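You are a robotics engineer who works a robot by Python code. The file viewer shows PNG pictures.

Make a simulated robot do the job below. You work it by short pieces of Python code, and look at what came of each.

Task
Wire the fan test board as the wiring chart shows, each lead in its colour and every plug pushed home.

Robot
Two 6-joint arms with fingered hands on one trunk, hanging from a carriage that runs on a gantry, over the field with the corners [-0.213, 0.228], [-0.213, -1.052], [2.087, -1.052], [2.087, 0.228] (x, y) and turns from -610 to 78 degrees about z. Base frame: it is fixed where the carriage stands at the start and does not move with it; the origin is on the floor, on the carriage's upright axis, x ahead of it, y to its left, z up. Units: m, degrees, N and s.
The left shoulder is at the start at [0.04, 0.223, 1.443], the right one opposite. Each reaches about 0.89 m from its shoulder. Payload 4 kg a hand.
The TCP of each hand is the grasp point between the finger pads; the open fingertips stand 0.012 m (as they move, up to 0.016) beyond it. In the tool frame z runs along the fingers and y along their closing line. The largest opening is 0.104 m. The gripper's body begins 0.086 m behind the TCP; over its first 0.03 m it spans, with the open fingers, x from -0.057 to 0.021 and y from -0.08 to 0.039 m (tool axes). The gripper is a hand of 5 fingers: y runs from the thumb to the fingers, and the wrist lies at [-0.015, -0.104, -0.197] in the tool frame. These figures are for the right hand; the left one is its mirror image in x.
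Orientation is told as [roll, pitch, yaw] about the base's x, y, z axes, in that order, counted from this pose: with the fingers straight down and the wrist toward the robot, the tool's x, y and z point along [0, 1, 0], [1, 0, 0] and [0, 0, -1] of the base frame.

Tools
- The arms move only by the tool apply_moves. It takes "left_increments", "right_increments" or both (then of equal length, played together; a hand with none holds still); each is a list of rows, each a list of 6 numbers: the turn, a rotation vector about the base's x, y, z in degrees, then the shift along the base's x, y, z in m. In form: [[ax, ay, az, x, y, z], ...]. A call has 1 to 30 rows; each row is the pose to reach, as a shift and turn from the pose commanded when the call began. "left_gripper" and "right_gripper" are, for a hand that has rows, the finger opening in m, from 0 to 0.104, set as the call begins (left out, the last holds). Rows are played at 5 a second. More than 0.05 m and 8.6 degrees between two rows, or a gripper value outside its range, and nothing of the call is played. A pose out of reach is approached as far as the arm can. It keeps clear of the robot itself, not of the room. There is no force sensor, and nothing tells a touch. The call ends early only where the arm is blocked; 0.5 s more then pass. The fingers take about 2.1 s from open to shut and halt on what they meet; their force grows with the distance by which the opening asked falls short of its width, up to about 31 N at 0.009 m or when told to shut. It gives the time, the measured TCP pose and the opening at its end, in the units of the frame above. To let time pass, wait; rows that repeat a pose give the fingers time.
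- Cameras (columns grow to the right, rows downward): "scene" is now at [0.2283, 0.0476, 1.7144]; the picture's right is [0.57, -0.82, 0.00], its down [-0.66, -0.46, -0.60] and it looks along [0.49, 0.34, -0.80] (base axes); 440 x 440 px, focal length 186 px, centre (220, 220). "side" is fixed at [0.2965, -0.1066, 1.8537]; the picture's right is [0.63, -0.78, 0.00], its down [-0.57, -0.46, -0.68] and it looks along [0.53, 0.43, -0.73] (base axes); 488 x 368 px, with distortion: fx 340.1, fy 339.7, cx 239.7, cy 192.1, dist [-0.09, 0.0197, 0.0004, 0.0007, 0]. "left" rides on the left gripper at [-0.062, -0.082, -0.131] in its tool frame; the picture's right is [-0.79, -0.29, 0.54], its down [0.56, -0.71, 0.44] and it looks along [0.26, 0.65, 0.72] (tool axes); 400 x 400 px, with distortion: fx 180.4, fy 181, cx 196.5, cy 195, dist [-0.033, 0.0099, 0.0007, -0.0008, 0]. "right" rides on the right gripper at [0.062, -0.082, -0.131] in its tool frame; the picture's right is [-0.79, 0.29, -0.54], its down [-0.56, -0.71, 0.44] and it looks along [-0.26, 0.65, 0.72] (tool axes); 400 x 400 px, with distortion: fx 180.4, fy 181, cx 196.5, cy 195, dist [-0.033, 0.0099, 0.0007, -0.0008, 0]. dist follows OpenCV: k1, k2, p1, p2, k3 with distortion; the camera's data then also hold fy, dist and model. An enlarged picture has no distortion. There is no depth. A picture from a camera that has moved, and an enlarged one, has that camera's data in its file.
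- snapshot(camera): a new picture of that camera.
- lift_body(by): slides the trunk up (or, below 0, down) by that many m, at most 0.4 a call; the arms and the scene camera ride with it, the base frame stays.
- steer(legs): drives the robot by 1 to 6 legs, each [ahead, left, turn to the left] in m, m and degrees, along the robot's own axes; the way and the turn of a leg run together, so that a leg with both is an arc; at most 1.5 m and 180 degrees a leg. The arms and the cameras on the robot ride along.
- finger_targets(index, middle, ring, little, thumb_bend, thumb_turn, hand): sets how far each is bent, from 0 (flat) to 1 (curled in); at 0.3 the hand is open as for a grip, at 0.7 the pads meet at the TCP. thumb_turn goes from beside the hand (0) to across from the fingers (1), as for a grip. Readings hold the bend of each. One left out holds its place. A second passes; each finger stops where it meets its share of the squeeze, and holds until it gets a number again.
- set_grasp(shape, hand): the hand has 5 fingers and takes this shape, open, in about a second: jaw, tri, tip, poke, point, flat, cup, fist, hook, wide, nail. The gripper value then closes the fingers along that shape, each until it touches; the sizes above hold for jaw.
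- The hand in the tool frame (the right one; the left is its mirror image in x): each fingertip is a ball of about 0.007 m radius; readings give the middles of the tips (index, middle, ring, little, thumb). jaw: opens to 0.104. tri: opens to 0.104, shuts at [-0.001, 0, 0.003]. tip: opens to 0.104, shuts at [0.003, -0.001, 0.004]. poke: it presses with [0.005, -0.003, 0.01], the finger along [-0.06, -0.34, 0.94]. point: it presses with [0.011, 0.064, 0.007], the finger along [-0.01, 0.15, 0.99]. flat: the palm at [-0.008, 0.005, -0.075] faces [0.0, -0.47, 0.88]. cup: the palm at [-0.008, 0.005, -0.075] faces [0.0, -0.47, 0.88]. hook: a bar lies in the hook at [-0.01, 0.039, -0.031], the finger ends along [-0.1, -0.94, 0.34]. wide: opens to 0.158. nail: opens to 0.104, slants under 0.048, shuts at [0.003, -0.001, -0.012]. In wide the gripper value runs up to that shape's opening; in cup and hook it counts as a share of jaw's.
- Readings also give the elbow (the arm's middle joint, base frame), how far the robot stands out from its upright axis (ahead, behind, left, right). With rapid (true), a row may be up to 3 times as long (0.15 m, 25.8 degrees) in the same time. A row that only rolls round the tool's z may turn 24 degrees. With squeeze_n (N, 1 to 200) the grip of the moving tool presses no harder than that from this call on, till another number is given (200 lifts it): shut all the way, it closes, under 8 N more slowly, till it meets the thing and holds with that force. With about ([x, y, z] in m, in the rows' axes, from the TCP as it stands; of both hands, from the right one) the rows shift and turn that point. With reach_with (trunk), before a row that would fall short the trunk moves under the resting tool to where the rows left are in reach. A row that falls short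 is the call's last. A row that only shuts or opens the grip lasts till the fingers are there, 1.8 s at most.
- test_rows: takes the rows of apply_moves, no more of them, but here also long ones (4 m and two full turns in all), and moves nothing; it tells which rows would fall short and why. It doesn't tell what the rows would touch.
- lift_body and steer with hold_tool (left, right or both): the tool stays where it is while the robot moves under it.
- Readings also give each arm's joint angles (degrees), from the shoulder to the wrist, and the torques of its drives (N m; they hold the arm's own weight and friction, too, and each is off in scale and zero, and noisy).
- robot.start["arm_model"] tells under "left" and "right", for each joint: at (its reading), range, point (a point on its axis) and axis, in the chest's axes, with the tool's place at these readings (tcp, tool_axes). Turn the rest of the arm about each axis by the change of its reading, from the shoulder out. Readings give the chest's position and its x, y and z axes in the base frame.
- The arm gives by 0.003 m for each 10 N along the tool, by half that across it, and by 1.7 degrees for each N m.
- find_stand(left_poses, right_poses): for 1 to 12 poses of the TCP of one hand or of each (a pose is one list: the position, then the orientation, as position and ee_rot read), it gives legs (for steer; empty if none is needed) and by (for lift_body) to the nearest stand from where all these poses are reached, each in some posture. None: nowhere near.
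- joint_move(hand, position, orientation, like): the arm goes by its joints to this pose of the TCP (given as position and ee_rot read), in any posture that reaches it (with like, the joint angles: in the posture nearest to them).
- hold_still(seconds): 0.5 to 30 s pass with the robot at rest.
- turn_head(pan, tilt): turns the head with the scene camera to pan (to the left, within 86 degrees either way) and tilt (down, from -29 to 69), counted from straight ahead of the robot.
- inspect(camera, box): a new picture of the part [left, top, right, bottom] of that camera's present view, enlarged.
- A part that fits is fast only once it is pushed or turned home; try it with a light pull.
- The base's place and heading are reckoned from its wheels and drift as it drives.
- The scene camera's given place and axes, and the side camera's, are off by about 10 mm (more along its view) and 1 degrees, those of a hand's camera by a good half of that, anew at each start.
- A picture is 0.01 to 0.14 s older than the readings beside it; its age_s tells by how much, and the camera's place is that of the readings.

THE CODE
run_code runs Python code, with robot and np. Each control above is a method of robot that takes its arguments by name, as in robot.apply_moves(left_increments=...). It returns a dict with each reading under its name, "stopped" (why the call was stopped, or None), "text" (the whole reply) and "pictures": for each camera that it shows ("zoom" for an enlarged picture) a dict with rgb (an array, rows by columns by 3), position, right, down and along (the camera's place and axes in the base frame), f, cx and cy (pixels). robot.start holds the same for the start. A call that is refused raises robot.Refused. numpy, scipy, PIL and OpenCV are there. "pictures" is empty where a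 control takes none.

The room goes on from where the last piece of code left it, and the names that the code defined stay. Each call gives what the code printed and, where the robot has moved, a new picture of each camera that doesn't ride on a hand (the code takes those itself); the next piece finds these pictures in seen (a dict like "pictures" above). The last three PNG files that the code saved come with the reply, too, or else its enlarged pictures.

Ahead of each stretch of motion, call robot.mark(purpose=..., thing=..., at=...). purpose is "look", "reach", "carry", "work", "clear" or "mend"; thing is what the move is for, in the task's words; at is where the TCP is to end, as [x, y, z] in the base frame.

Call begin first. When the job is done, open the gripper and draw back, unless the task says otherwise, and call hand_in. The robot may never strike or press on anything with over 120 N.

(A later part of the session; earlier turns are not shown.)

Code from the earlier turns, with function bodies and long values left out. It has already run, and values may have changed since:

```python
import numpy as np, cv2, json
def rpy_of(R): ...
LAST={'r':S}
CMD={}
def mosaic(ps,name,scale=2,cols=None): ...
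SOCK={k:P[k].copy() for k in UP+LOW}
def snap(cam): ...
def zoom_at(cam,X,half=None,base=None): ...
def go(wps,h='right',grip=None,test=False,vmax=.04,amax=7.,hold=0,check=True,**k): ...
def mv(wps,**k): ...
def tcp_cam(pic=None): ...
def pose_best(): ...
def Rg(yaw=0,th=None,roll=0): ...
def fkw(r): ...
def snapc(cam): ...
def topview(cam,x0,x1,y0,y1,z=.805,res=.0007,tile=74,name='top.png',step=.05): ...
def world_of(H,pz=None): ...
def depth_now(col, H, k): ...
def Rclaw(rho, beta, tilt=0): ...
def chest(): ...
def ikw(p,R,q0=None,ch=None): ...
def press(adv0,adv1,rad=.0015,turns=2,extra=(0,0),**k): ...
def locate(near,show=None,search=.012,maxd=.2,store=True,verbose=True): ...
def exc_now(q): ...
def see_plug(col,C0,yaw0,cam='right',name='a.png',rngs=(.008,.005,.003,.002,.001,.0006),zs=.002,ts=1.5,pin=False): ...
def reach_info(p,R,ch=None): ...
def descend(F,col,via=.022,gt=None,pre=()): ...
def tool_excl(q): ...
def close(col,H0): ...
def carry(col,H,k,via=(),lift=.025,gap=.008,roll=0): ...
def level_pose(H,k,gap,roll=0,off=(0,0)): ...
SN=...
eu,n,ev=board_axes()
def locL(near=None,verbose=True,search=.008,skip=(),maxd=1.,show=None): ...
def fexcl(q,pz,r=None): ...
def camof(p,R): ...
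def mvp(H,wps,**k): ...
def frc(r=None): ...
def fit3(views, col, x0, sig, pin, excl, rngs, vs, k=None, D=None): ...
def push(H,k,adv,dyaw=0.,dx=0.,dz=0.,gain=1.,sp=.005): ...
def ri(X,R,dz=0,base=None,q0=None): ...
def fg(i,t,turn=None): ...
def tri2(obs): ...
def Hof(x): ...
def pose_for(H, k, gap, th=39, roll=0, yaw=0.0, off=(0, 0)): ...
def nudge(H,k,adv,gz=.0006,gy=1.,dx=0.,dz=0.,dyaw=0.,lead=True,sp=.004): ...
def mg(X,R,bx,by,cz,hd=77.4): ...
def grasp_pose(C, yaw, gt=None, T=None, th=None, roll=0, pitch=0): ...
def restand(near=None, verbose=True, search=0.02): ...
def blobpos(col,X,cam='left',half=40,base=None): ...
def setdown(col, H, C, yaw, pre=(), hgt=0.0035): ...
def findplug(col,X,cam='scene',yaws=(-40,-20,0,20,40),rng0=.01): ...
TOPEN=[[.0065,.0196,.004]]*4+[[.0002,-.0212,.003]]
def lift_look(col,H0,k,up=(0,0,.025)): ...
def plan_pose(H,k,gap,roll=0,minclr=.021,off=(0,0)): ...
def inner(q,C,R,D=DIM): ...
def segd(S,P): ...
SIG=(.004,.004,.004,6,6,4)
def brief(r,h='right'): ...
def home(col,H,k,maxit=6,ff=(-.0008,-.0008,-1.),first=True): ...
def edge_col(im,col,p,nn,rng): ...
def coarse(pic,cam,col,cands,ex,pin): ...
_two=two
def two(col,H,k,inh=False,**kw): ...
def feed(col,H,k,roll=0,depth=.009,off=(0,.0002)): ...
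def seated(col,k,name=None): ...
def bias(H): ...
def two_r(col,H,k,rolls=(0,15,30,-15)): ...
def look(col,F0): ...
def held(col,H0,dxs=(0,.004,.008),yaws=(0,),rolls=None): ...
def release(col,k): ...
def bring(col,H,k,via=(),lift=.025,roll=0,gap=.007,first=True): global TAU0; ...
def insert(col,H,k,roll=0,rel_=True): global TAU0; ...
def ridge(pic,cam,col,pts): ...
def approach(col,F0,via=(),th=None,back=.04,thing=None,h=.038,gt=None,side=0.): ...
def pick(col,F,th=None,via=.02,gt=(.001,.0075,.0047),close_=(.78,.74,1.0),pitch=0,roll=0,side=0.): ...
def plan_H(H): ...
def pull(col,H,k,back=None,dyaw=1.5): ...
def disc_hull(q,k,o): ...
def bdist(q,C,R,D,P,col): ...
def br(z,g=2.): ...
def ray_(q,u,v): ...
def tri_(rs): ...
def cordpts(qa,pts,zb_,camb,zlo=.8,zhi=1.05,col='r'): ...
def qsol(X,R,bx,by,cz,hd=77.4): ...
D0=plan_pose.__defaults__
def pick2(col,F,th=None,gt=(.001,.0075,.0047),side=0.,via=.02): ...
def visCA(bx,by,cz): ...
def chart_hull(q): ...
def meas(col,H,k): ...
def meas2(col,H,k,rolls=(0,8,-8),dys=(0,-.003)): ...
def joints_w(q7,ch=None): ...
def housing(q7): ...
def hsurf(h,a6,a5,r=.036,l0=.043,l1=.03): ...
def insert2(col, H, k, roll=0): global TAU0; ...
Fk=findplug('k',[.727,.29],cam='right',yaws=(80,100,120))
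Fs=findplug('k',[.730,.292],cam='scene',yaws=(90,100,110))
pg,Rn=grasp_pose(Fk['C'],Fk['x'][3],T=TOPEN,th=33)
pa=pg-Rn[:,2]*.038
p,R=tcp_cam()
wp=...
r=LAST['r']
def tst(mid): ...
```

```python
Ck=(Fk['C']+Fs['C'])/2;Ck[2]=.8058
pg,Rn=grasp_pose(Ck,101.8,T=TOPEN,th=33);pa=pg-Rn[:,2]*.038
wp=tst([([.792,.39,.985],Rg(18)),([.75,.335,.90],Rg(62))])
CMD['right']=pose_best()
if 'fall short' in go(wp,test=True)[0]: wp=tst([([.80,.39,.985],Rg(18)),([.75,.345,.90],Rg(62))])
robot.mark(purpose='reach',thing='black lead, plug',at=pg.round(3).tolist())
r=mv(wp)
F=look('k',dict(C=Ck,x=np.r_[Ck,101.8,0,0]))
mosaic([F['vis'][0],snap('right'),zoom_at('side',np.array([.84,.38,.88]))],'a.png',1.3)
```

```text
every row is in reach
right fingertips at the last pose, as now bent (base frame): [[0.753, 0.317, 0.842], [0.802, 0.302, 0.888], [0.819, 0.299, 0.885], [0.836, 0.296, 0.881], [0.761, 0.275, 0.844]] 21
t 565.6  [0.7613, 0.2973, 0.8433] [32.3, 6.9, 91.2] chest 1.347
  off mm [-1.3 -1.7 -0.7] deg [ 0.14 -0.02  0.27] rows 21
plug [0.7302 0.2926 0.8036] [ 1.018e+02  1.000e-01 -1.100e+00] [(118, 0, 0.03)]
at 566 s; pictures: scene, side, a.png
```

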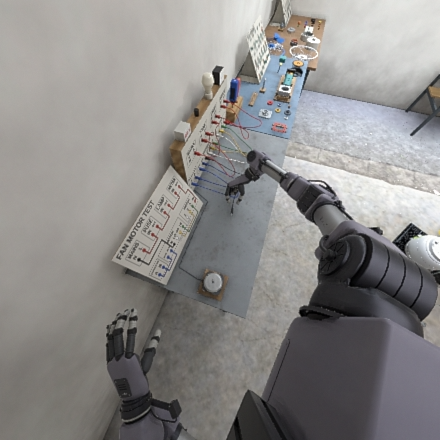

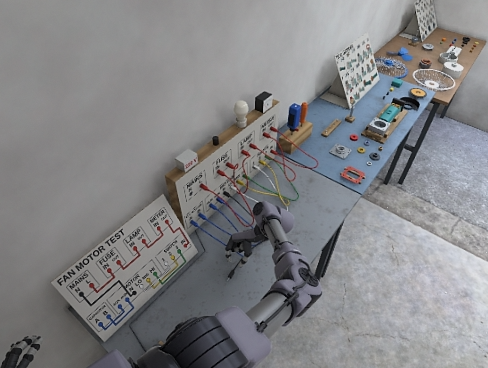

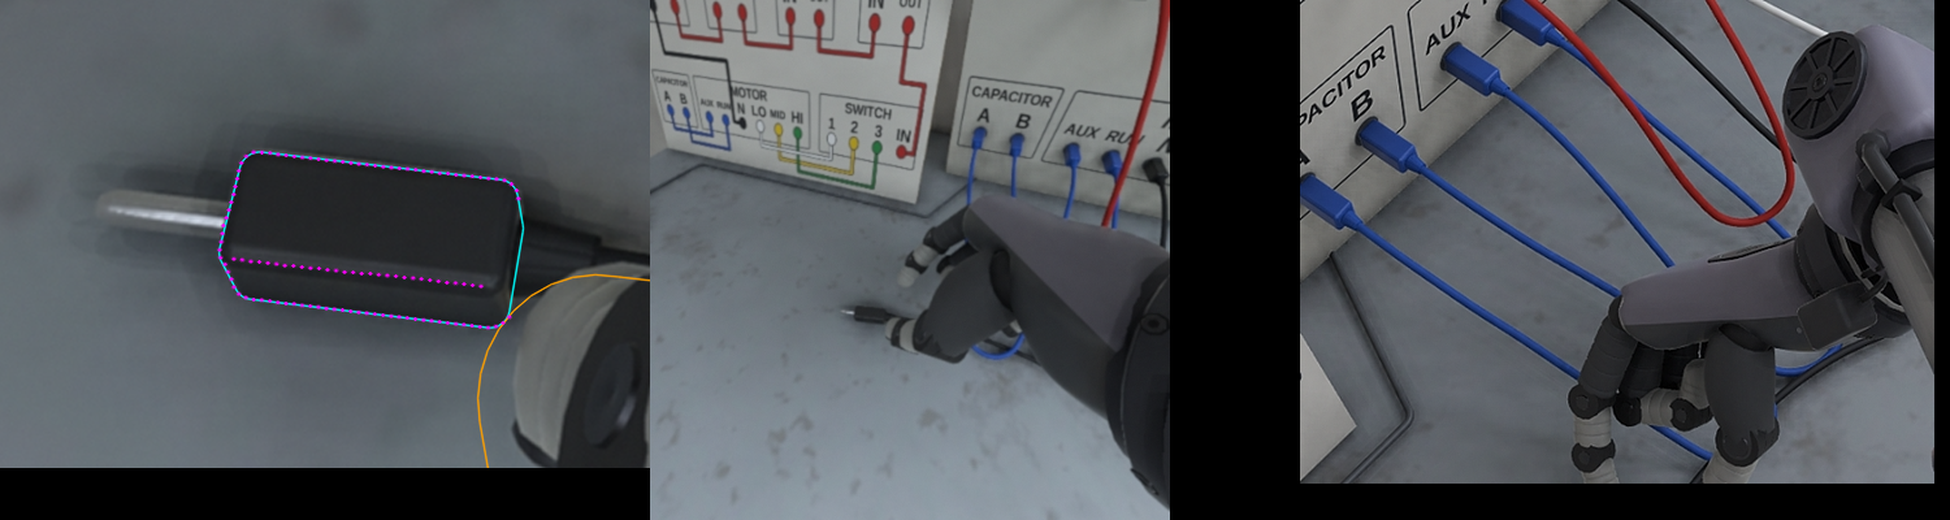

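```python
pc=camof(*tcp_cam());d=F['C']-pc;C2=pc+d*((.8052-pc[2])/d[2]);print(C2)
F2=dict(F);F2['C']=C2;F2['x']=np.r_[C2,F['x'][3:]]
H=pick2('k',F2,th=33)
mosaic([H['vis'][0],snap('right'),zoom_at('side',np.array([.76,.30,.82]))],'a.png',1.3)
```

```text
[0.73060278 0.29215006 0.8052    ]
t 566.7  [0.7422, 0.2942, 0.8108] [32.3, 7.1, 90.6] chest 1.347
  off mm [ 0.1 -1.1 -1.4] deg [-0.06 -0.02 -0.32] rows 4
open [ 1.1  5.7 -7.3] [ 0.1  3.8 -2. ] [(118, 44, 0.04)]
t 567.9 [0.64, 1.0, 1.0, 1.0, 0.72, 1.0] [0.0073, 0.016, 0.0025] [-0.0011, -0.0027, 0.0015]
held [ 6.   3.6 -7.7] [ 9.9  2.5 -6.4] [(72, 44, 0.04)]
at 568 s; pictures: scene, side, a.png
```

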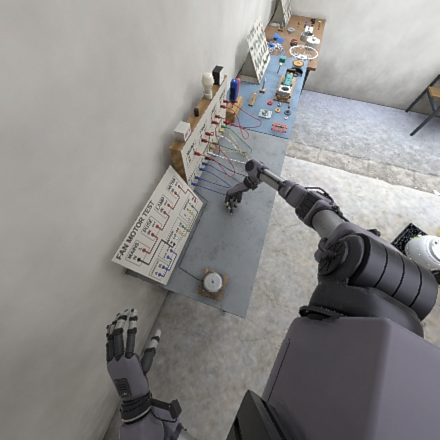

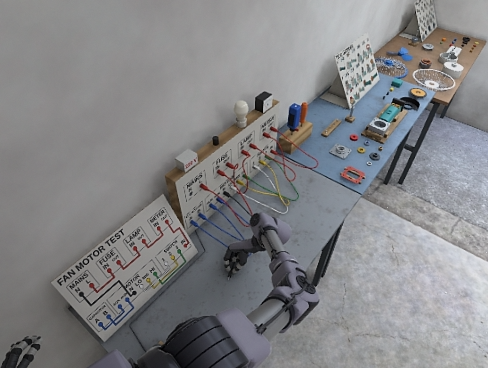

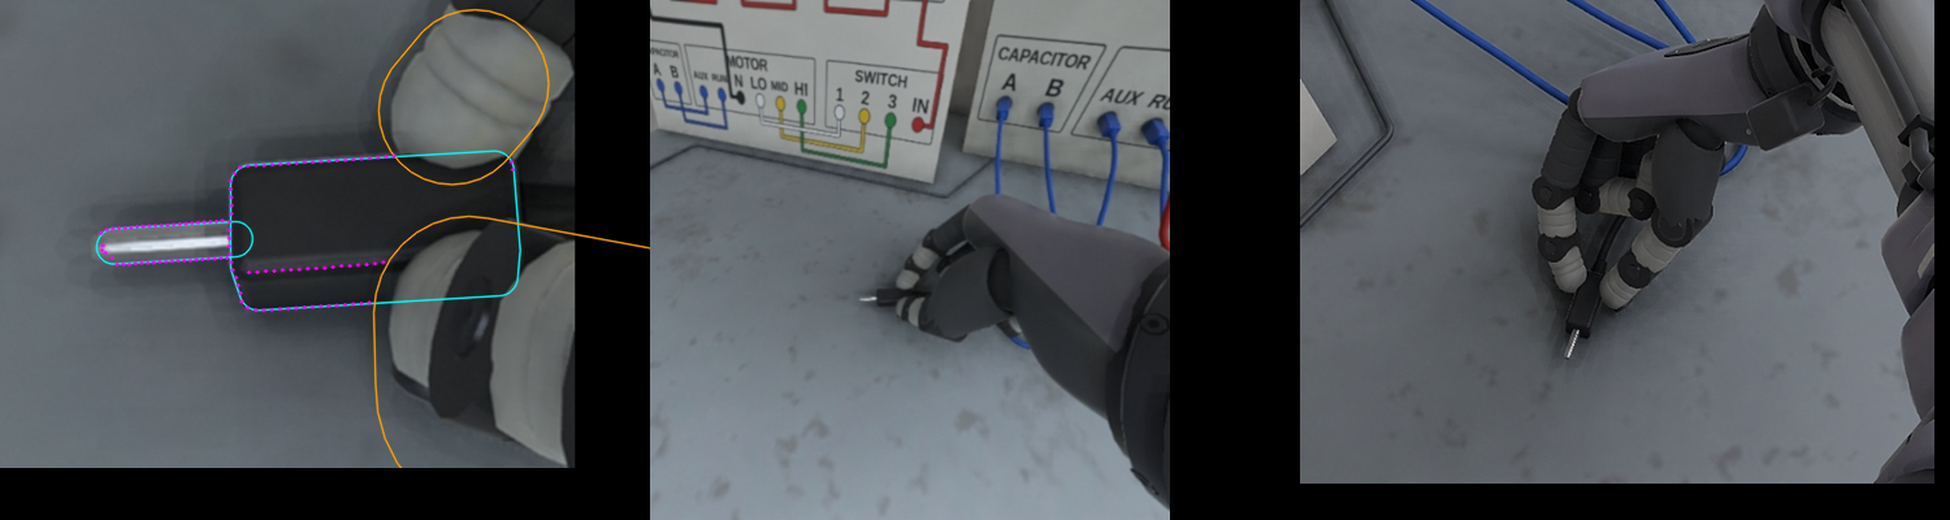

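```python
plan_pose.__defaults__=(0,.019,(0,0))
Hp=plan_H(H);pa,Ra,th,clr=plan_pose(Hp,'MN',.007);p,R=tcp_cam();print(pa,th,clr,rpy_of(Ra))
def tb(via):
    wp=[(p+[0,-.004,.016],R,.018)]+[(np.array(v[0]),v[1],.04) for v in via]+[(pa-n*.018+ev*.006,Ra,.04),(pa,Ra,.012)]
    CMD['right']=pose_best();t=go(wp,test=True);print(t[0][:200],t[1]);return wp
v1=[([.745,.245,.84],Rg(82,33)),([.755,.28,.90],Rg(50)),([.775,.385,.975],Rg(10))]
v2=[([.745,.245,.84],Rg(82,33)),([.75,.30,.895],Rg(50)),([.785,.40,.975],Rg(10))]
tb(v1);tb(v2)
mosaic([snap('side')],'a.png',1)
```

```text
[0.79196796 0.47991182 1.00516083] 36.0 0.019174130719177954 [ 35.29548969   7.59806486 -20.45144114]
right hand would fall short: row 9, 10, 11, 12, 13, 14, 15, 16, 17, 18, 19, 20, 21 (row 9: joint 4 at its end (1 is at the shoulder); short by 0.007 m and 3.0 degrees; another posture of the arm reach 21
every row is in reach
right fingertips at the last pose, as now bent (base frame): [[0.807, 0.483, 1.003], [0.778, 0.441, 1.046], [0.768, 0.426, 1.042], [0.76, 0.412, 1.037], [0.786, 0.483, 1.003]] 21
at 568 s; pictures: scene, side, a.png
```

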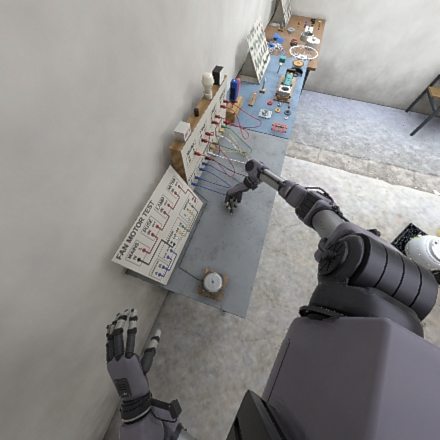

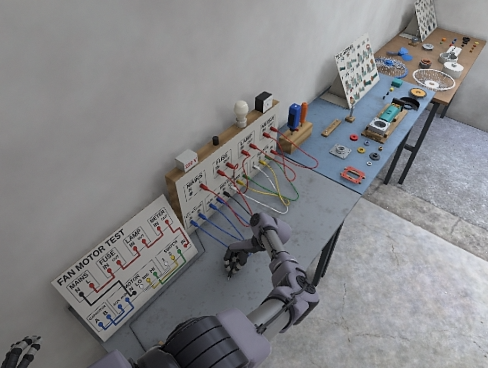

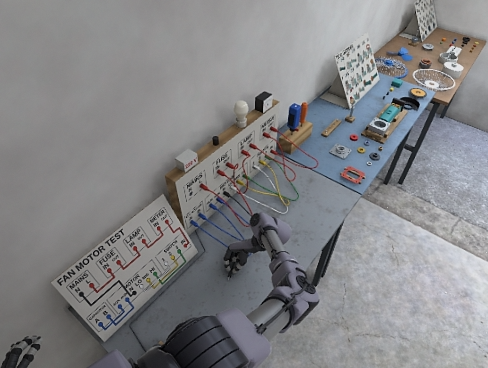

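```python
H1=bring('k',Hp,'MN',via=v2,lift=.016)
mosaic(list(H1['vis'])+[snap('right')],'a.png',1.2)
mosaic([zoom_at('side',np.array([.88,.33,.85])),zoom_at('left',np.array([.85,.40,.92]))],'b.png',1.5)
```

```text
th 36.0 clr 19 [ 35.   8. -20.]
t 572.8  [0.7897, 0.4823, 1.0047] [35.0, 7.6, -20.5] chest 1.347
  off mm [-1.8  1.  -0.5] deg [-0.27  0.1  -0.1 ] rows 21
held [ 5.3  2.1 -6.1] [15.   3.6 -9.1] [(70, 47, 0.03)]
 inhand [ 5.1  1.9 -5.6] [ 17.4   8.4 -10.5] | tip [-6.8 -3.8  4.2] GAP 17.0 ang [7.6 8.2] sd [0.3 0.5] [(68, 47, 0.03), (68, 20, 0.46)] cam 41 ns 1 F [0. 0. 0.]
 inhand [ 5.2  1.9 -6. ] [13.8  1.  -8.5] | tip [-5.  -3.3  0.4] GAP 16.8 ang [4.  0.8] sd [0.3 0.4] [(69, 47, 0.04), (58, 27, 0.16)] cam 41 ns 1 F [0. 0. 0.]
at 573 s; pictures: scene, side, a.png, b.png
```

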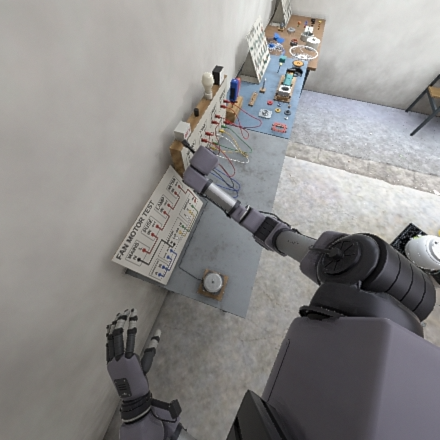

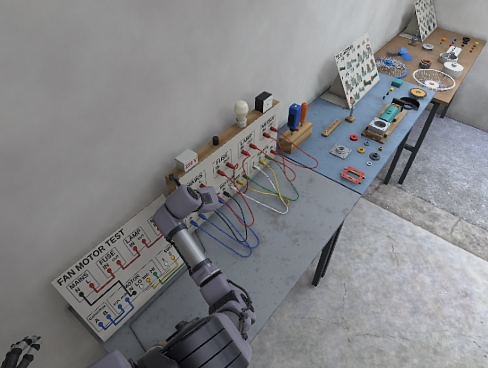

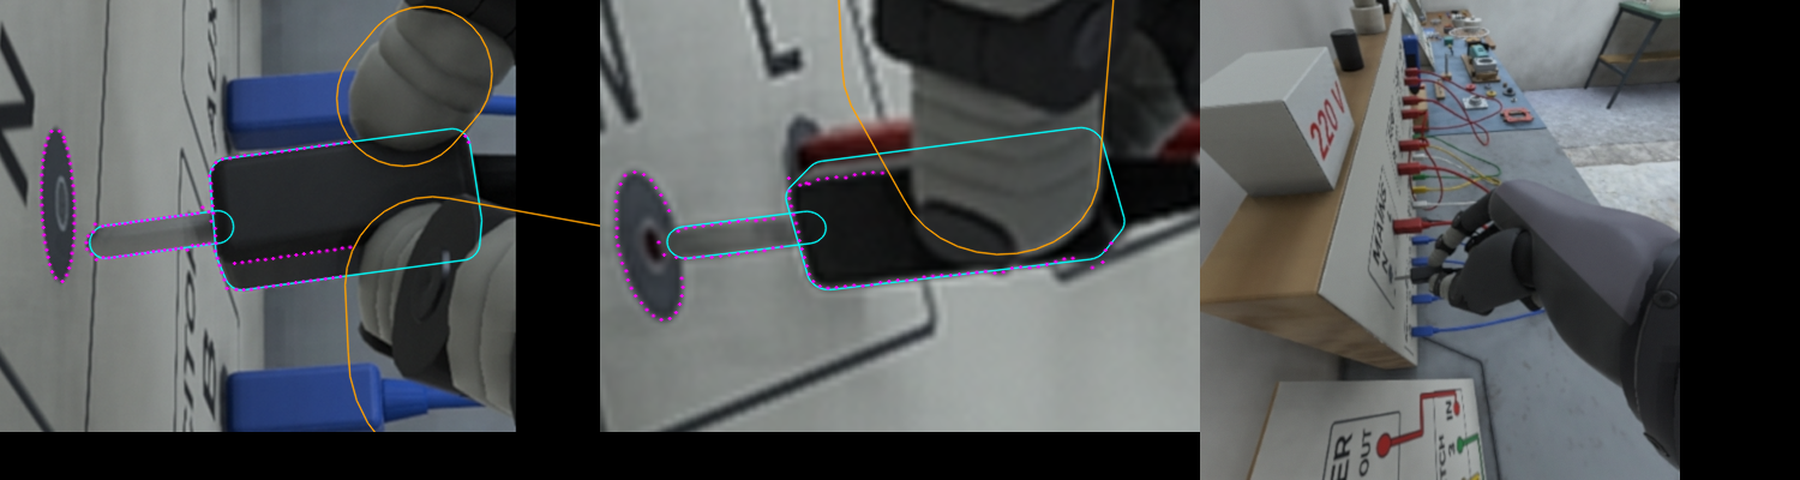

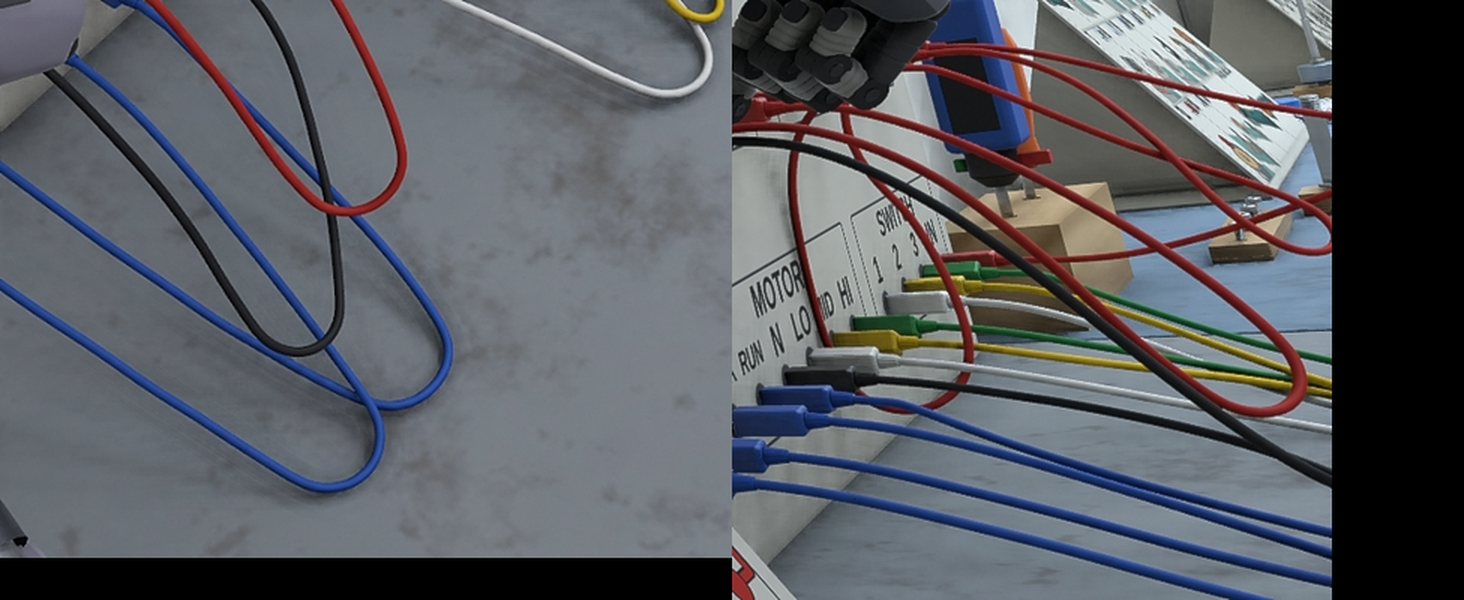

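```python
r=LAST['r'];print(r['right_bend'],r['right_fingertips'])
H1b=two_r('k',H1,'MN',rolls=(0,5,-5))
for mc in (.019,.012,.0):
    p1,R1,th,clr=plan_pose(H1b,'MN',-.0135,0,mc);print(mc,th,round(clr,4),rpy_of(R1).round(1),camof(p1,R1).round(3),'pitch',np.degrees(np.arcsin((R1@H1b['R'][:,1])[2])).round(1))
print(camof(*tcp_cam()))
mosaic(list(H1b['vis']),'a.png',1.6)
pcam=camof(*tcp_cam())
mosaic([zoom_at('side',pcam),zoom_at('left',pcam),zoom_at('scene',pcam)],'b.png',1.2)
```

```text
[0.64, 1.0, 1.0, 1.0, 0.72, 1.0] [[0.0073, 0.016, 0.0025], [-0.01, -0.0022, -0.0592], [-0.0267, -0.0052, -0.0652], [-0.043, -0.0068, -0.0699], [-0.0019, -0.0029, 0.0001]]
 inhand [ 5.2  1.9 -6. ] [13.8  1.  -8.5] | tip [-5.  -3.3  0.3] GAP 16.8 ang [4.  0.7] sd [0.3 0.4] [(69, 47, 0.04), (58, 27, 0.16)] cam 41 ns 1 F [0. 0. 0.]
0.019 38.5 0.0192 [ 37.8   8.  -24.1] [0.719 0.498 1.163] pitch 3.4
0.012 36.0 0.0123 [ 35.3   7.6 -24.4] [0.721 0.505 1.166] pitch 1.0
0.0 35.0 0.0096 [ 34.3   7.4 -24.5] [0.722 0.508 1.167] pitch 0.0
[0.71915646 0.48362678 1.16658731]
at 573 s; pictures: a.png, b.png
```

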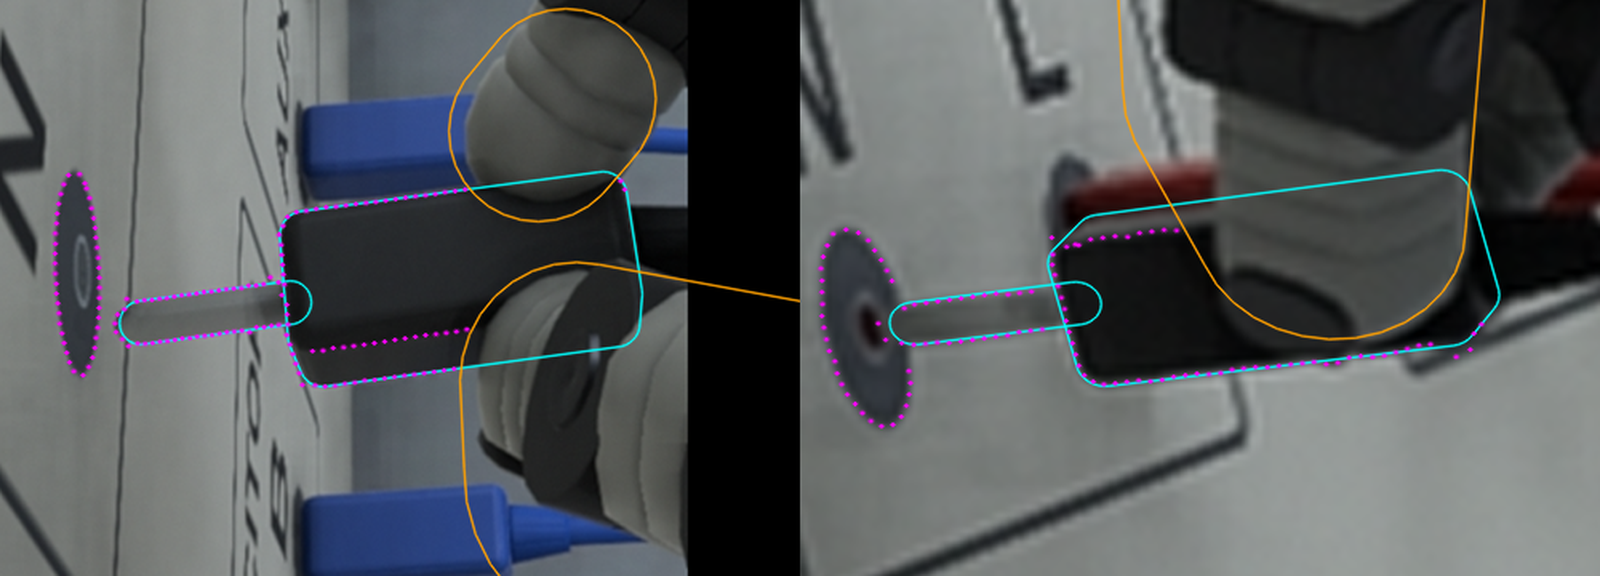

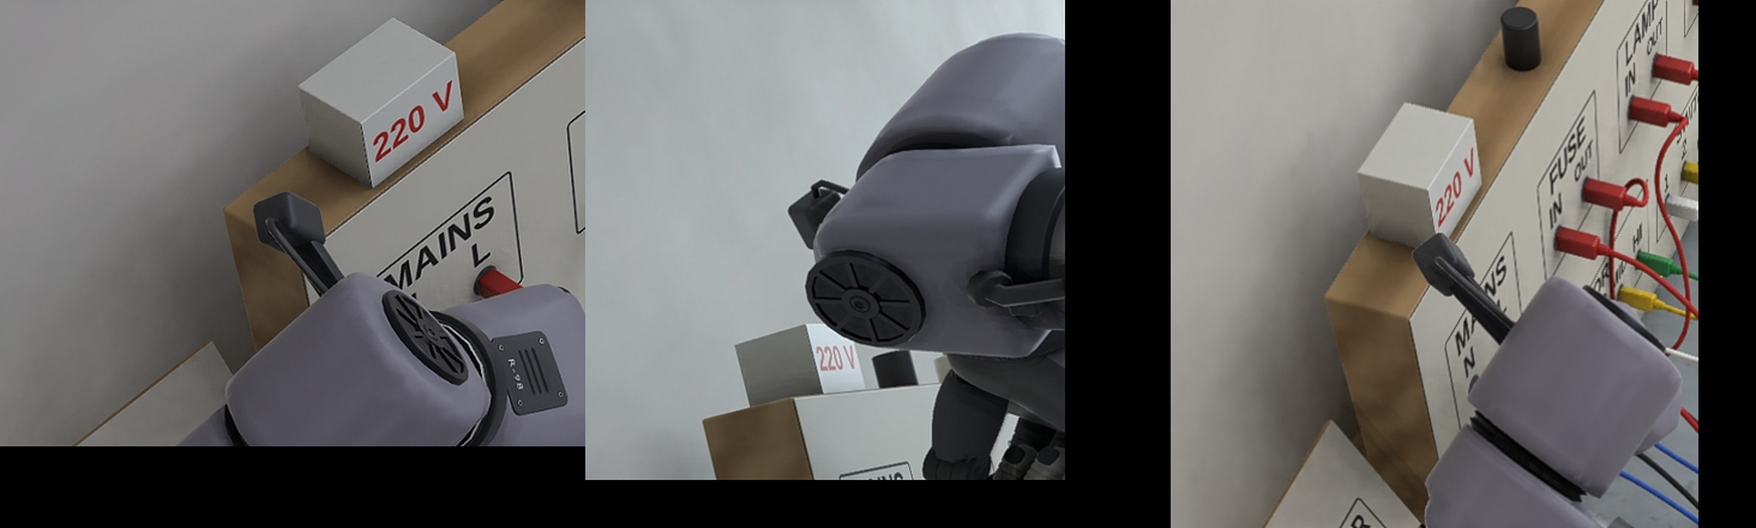

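```python
plan_pose.__defaults__=(0,.0,(0,0))
p1,R1,th,clr=plan_pose(H1b,'MN',.003);r=mvp(H1b,[(p1,R1,.008)]);TAU0=r['right_joint torques'];H2=two('k',H1b,'MN')
mosaic(list(H2['vis']),'a.png',1.6)
```

```text
t 573.9  [0.792, 0.4839, 1.004] [34.3, 7.1, -24.6] chest 1.347
  off mm [-0.  -3.5 -0.8] deg [-0.13 -0.28 -0.19] rows 3
 inhand [ 5.7  2.1 -7.1] [13.9  1.2 -8.1] | tip [-0.  -3.3 -0.2] GAP 16.8 ang [-0.   0.4] sd [0.3 0.4] [(70, 47, 0.04), (57, 28, 0.15)] cam 33 ns 1 F [0. 0. 0.]
at 574 s; pictures: scene, side, a.png
```

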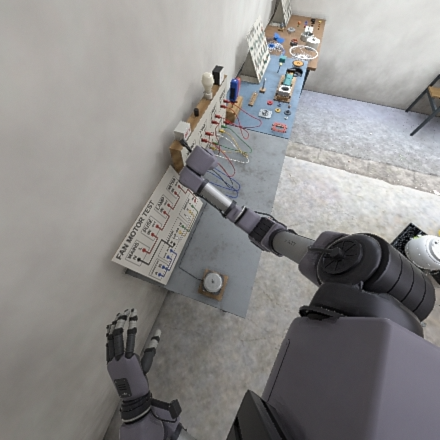

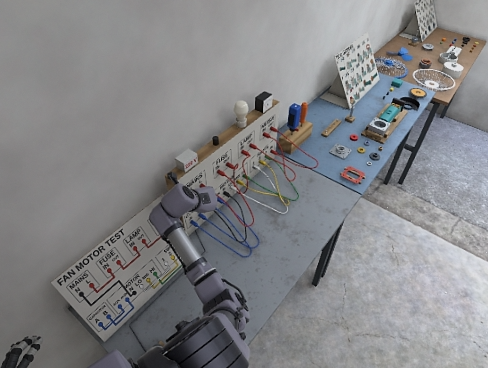

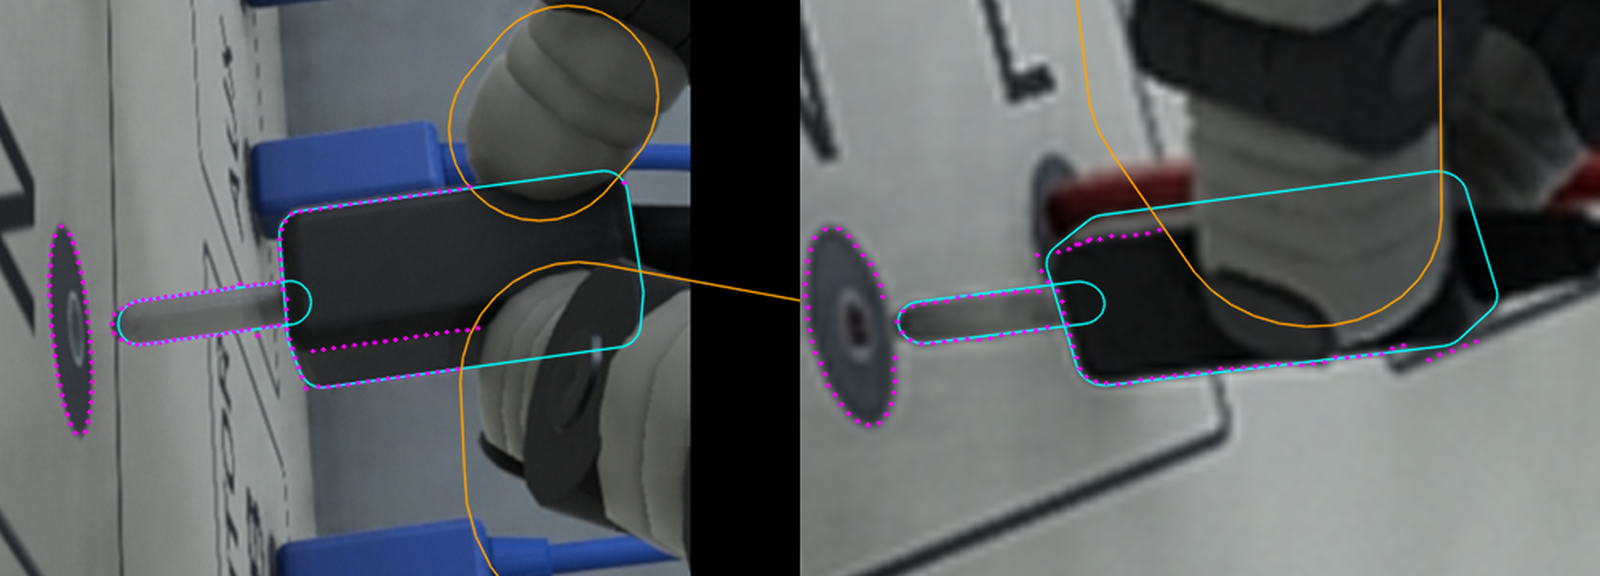

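```python
H3=feed('k',H2,'MN')
mosaic(list(H3['vis']),'a.png',1.6);print(LAST['r']['right_bend'])
```

```text
t 575.2  [0.7933, 0.4934, 1.0052] [34.0, 7.5, -24.8] chest 1.347
  off mm [ 1.9 -6.1 -1. ] deg [ 0.    0.14 -0.22] rows 5
 inhand [ 5.9  1.5 -7.2] [15.   0.7 -7.8] | tip [-0.1  6.6  0. ] GAP 6.9 ang [ 0.9 -0.4] sd [0.5 0.4] [(69, 0, 0.03), (65, 0, 0.13)] cam 23 ns 0 F [-1.   2.7  0. ]
[0.64, 1.0, 1.0, 1.0, 0.73, 1.0]
at 575 s; pictures: scene, side, a.png
```

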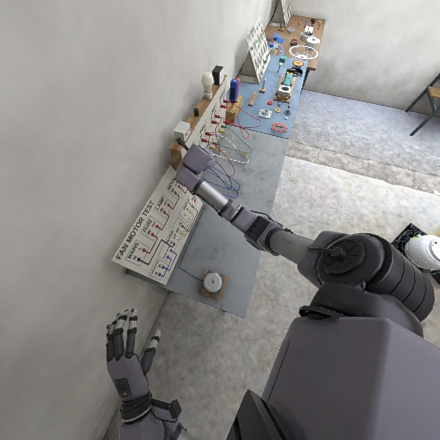

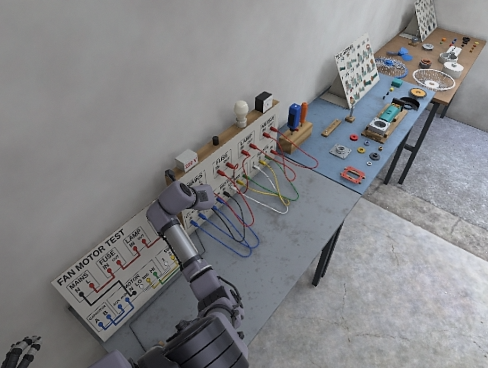

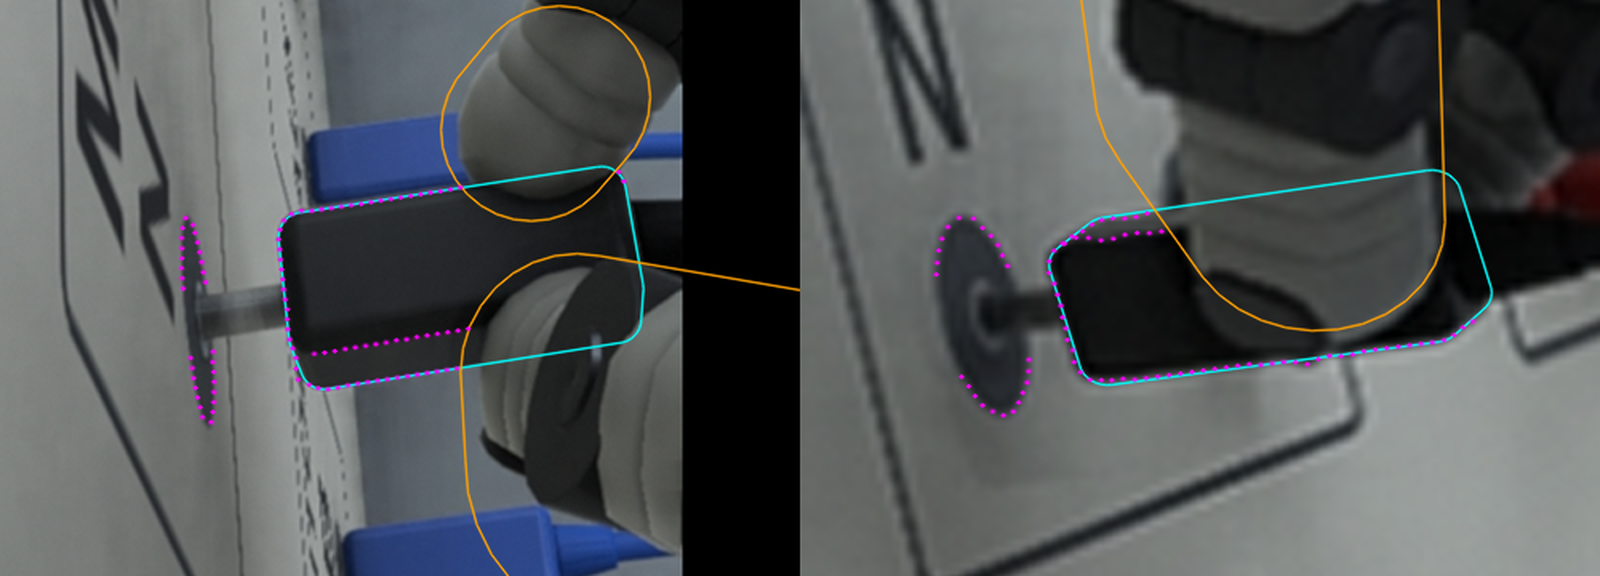

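```python
r=fg(.78,.76,1.0);H4=two('k',H3,'MN',inh=True,sig=SIG)
mosaic(list(H4['vis']),'a.png',1.6)
```

```text
t 576.1 [0.58, 1.0, 1.0, 1.0, 0.73, 1.0] [0.0067, 0.0218, 0.0046] [0.0061, 0.0018, -0.0014]
 inhand [ 4.1  0.1 -5.3] [-0.3 -2.5 -4.4] | tip [ 1.3  5.5 -0.2] GAP 7.6 ang [-13.9  -3.7] sd [1.8 0.5] [(14, 0, 0.12), (48, 0, 0.14)] cam 23 ns 0 F [ 4.7  2.4 -0.5]
at 576 s; pictures: scene, side, a.png
```

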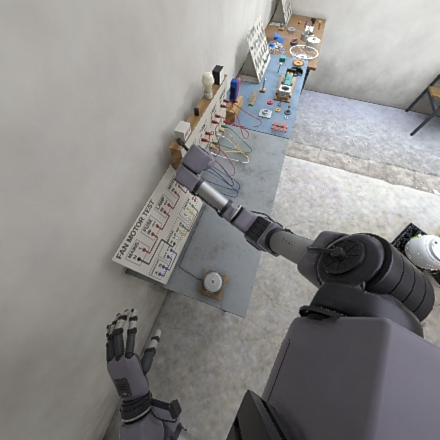

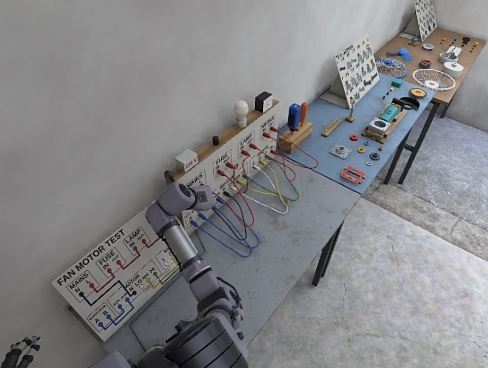

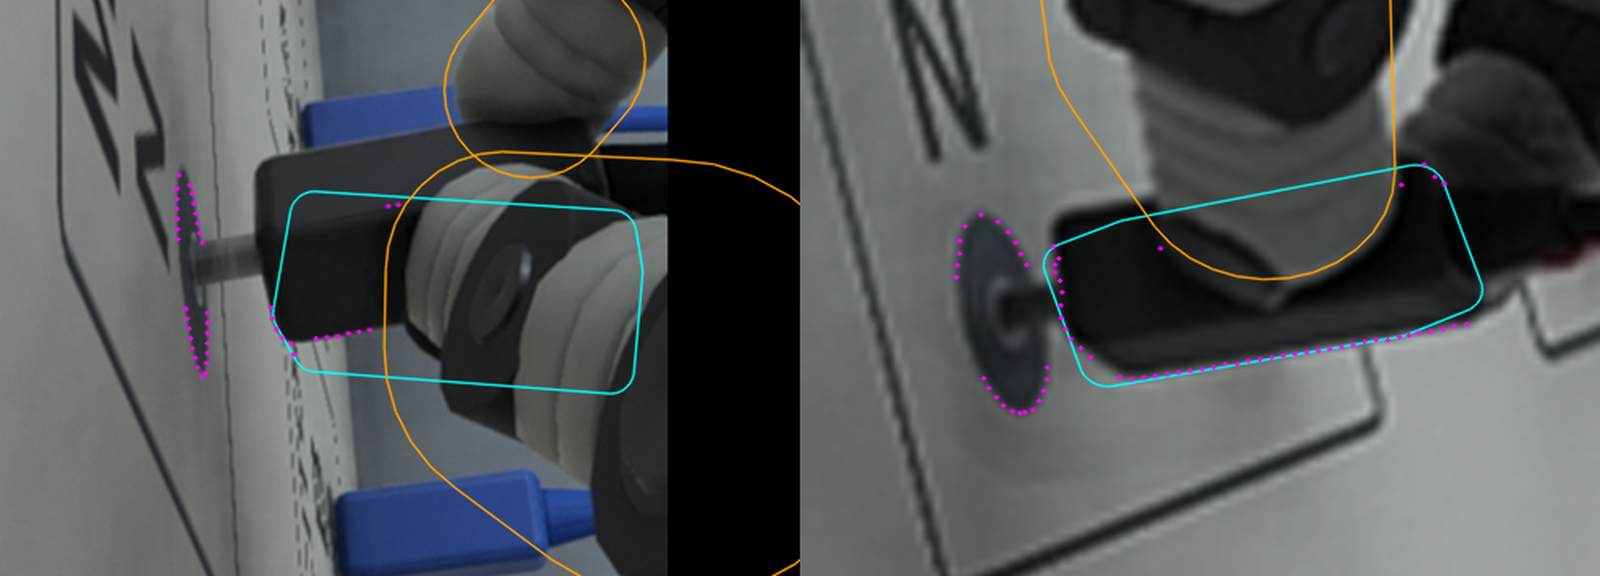

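```python
best=None
for ro in (20,30,40):
  for dx in (.004,.008):
    x=H3['x'].copy();x[5]=ro;x[0]+=dx;x[1]+=.001;G=_two('k',Hof(x),'MN',inh=True,sig=SIG,quiet=True,dys=(0,.002))
    print(ro,dx,(G['x'][:3]*1000).round(1),G['x'][3:].round(1),round(G['gap']*1000,1),G['W']['rr'],round(G['W']['score'],1))
    if best is None or G['W']['score']>best['W']['score']: best=G
H4=_two('k',best,'MN',inh=True,sig=SIG,rngs=(.001,.0006))
mosaic(list(H4['vis']),'a.png',1.6)
mosaic([zoom_at('right',SOCK['MN']-n*.02),zoom_at('left',SOCK['MN']-n*.02)],'b.png',1.6)
```

```text
20 0.004 [11.1  4.  -8.1] [17.6  3.  24.9] 5.3 [(62, 0, 0.05), (38, 0, 0.17)] 79.8
20 0.008 [12.6  4.7 -4.9] [24.8 -1.2 19.2] 5.0 [(30, 0, 0.09), (90, 0, 0.12)] 88.8
30 0.004 [10.3  3.4 -6.2] [16.4 -0.  31.2] 5.4 [(63, 0, 0.03), (53, 0, 0.06)] 96.8
30 0.008 [12.6  4.7 -4.9] [25.  -1.6 23.5] 4.9 [(22, 0, 0.23), (87, 0, 0.12)] 78.7
40 0.004 [ 9.8  3.1 -5.2] [14.8 -2.9 31.4] 5.7 [(62, 0, 0.03), (89, 0, 0.19)] 120.1
40 0.008 [12.7  4.7 -4.8] [25.1 -2.2 29.1] 4.9 [(18, 0, 0.24), (90, 0, 0.14)] 73.1
 inhand [10.   3.2 -5.8] [14.5 -3.  28.3] | tip [ 0.   7.7 -0.1] GAP 5.7 ang [ 0.9 -4.1] sd [0.6 0.5] [(61, 0, 0.06), (84, 0, 0.16)] cam 22 ns 0 F [ 4.7  2.4 -0.5]
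at 576 s; pictures: a.png, b.png
```

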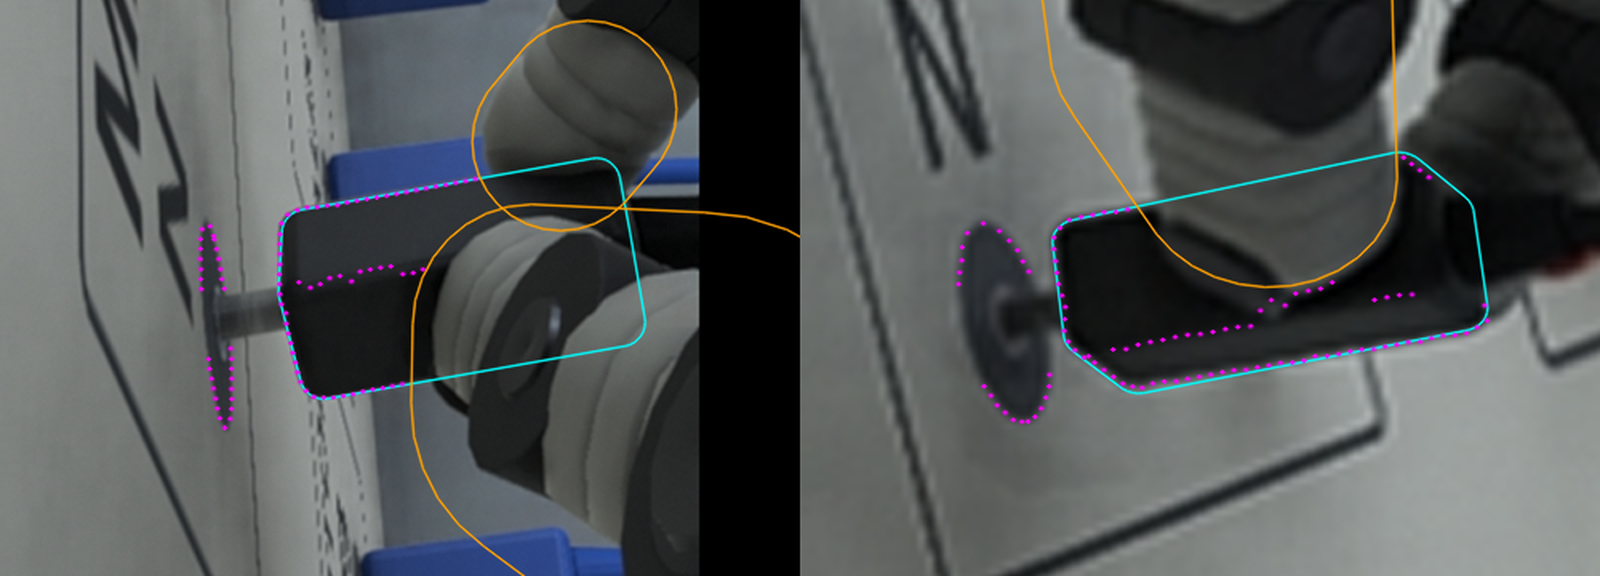

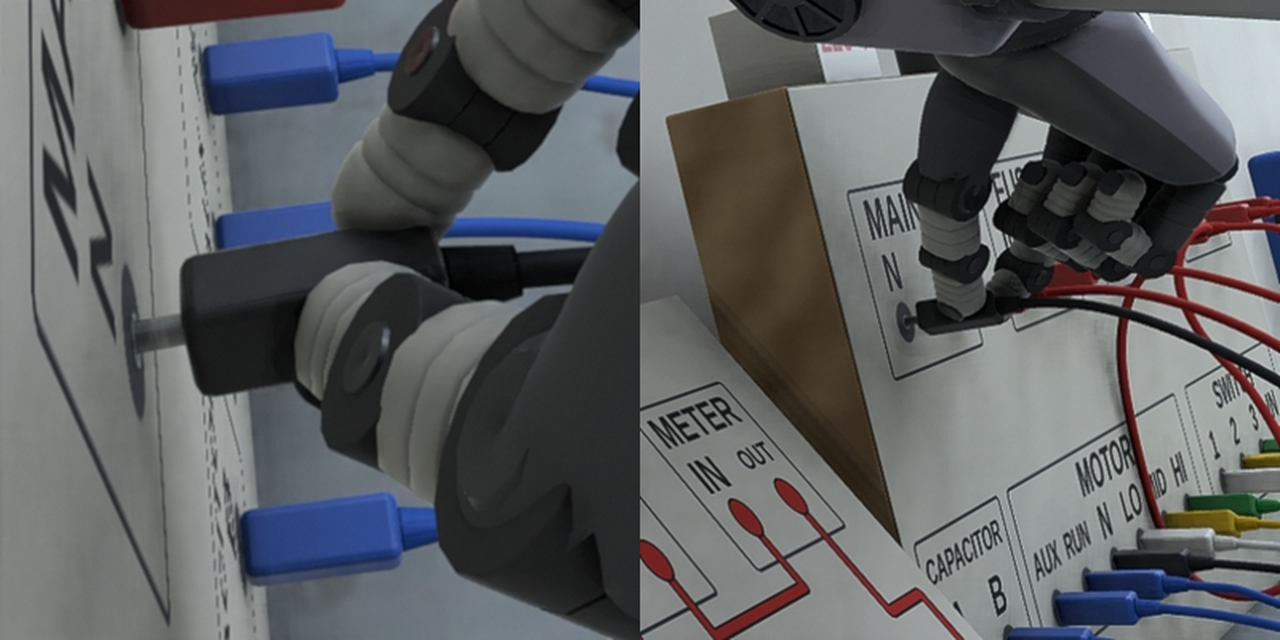

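```python
robot.mark(purpose='work',thing='black lead, push plug into '+SN['MN'],at=(tcp_cam()[0]+n*.006).round(3).tolist())
r=nudge(H4,'MN',H4['gap']+.0042,gy=1.,gz=.00045,dx=-.0012,dyaw=-1.)
Hx=meas2('k',H4,'MN',rolls=(0,6,-6))
print(LAST['r']['right_bend'])
mosaic(list(Hx['vis']),'a.png',1.6)
```

```text
t 577.3  [0.7876, 0.4981, 1.0035] [33.6, 7.3, -26.9] chest 1.346
  off mm [  2.3 -10.3  -1.1] deg [-0.55 -0.14 -0.65] rows 5
 inhand [12.1  1.1 -5.9] [19.2  1.4 22.1] | tip [-0.2  6.3  0.3] GAP 7.2 ang [ 3.1 -0.1] sd [0.6 0.5] [(62, 0, 0.05), (70, 0, 0.12)] cam 16 ns 0 F [ 5.2 12.6 -3.6]
[0.57, 1.0, 1.0, 1.0, 0.75, 1.0]
at 577 s; pictures: scene, side, a.png
```

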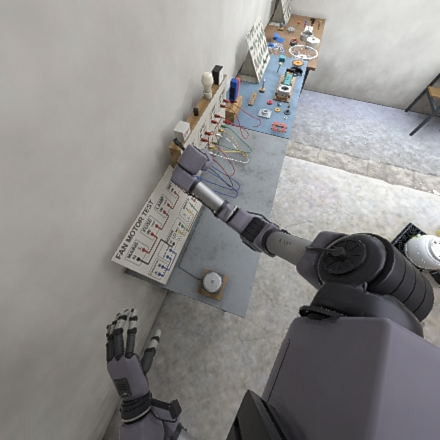

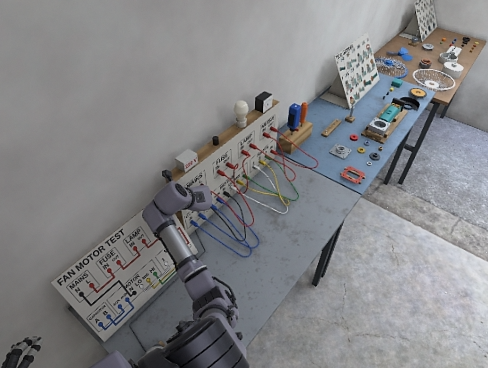

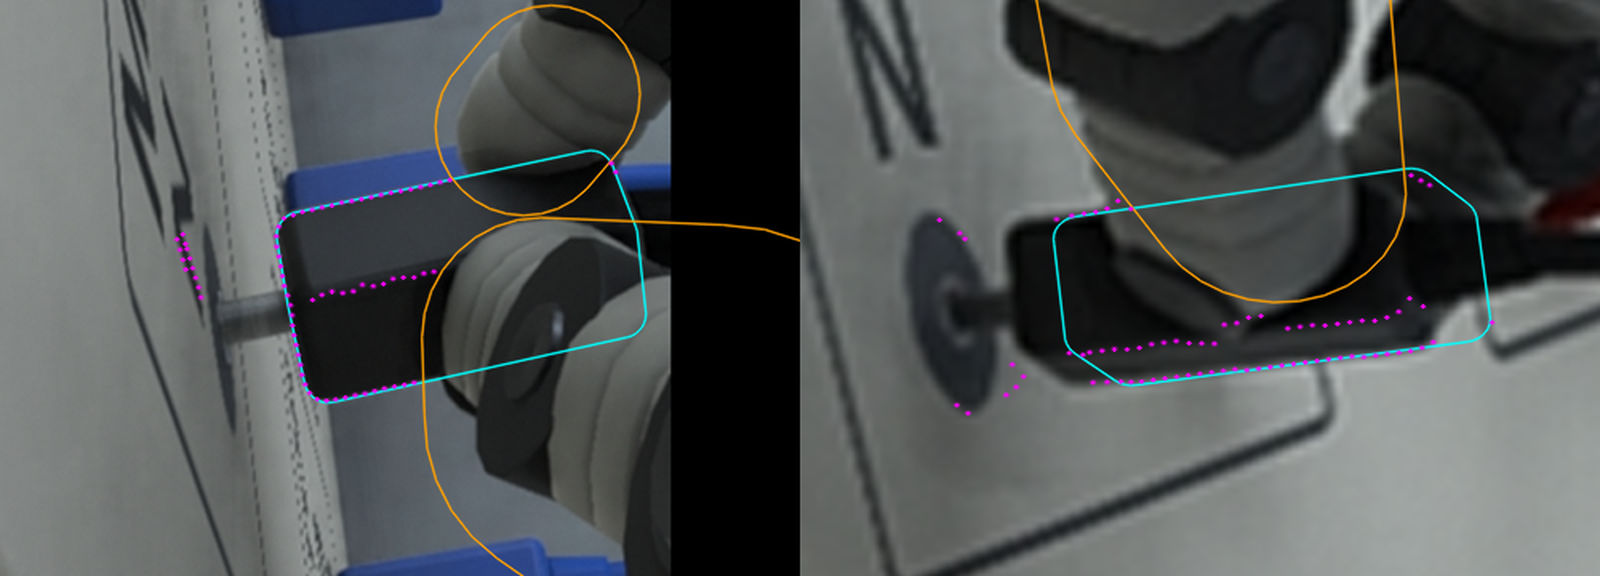

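```python
mosaic([zoom_at('right',SOCK['MN']-n*.02),zoom_at('left',SOCK['MN']-n*.02)],'b.png',1.6)
```

```text
at 577 s; pictures: b.png
```

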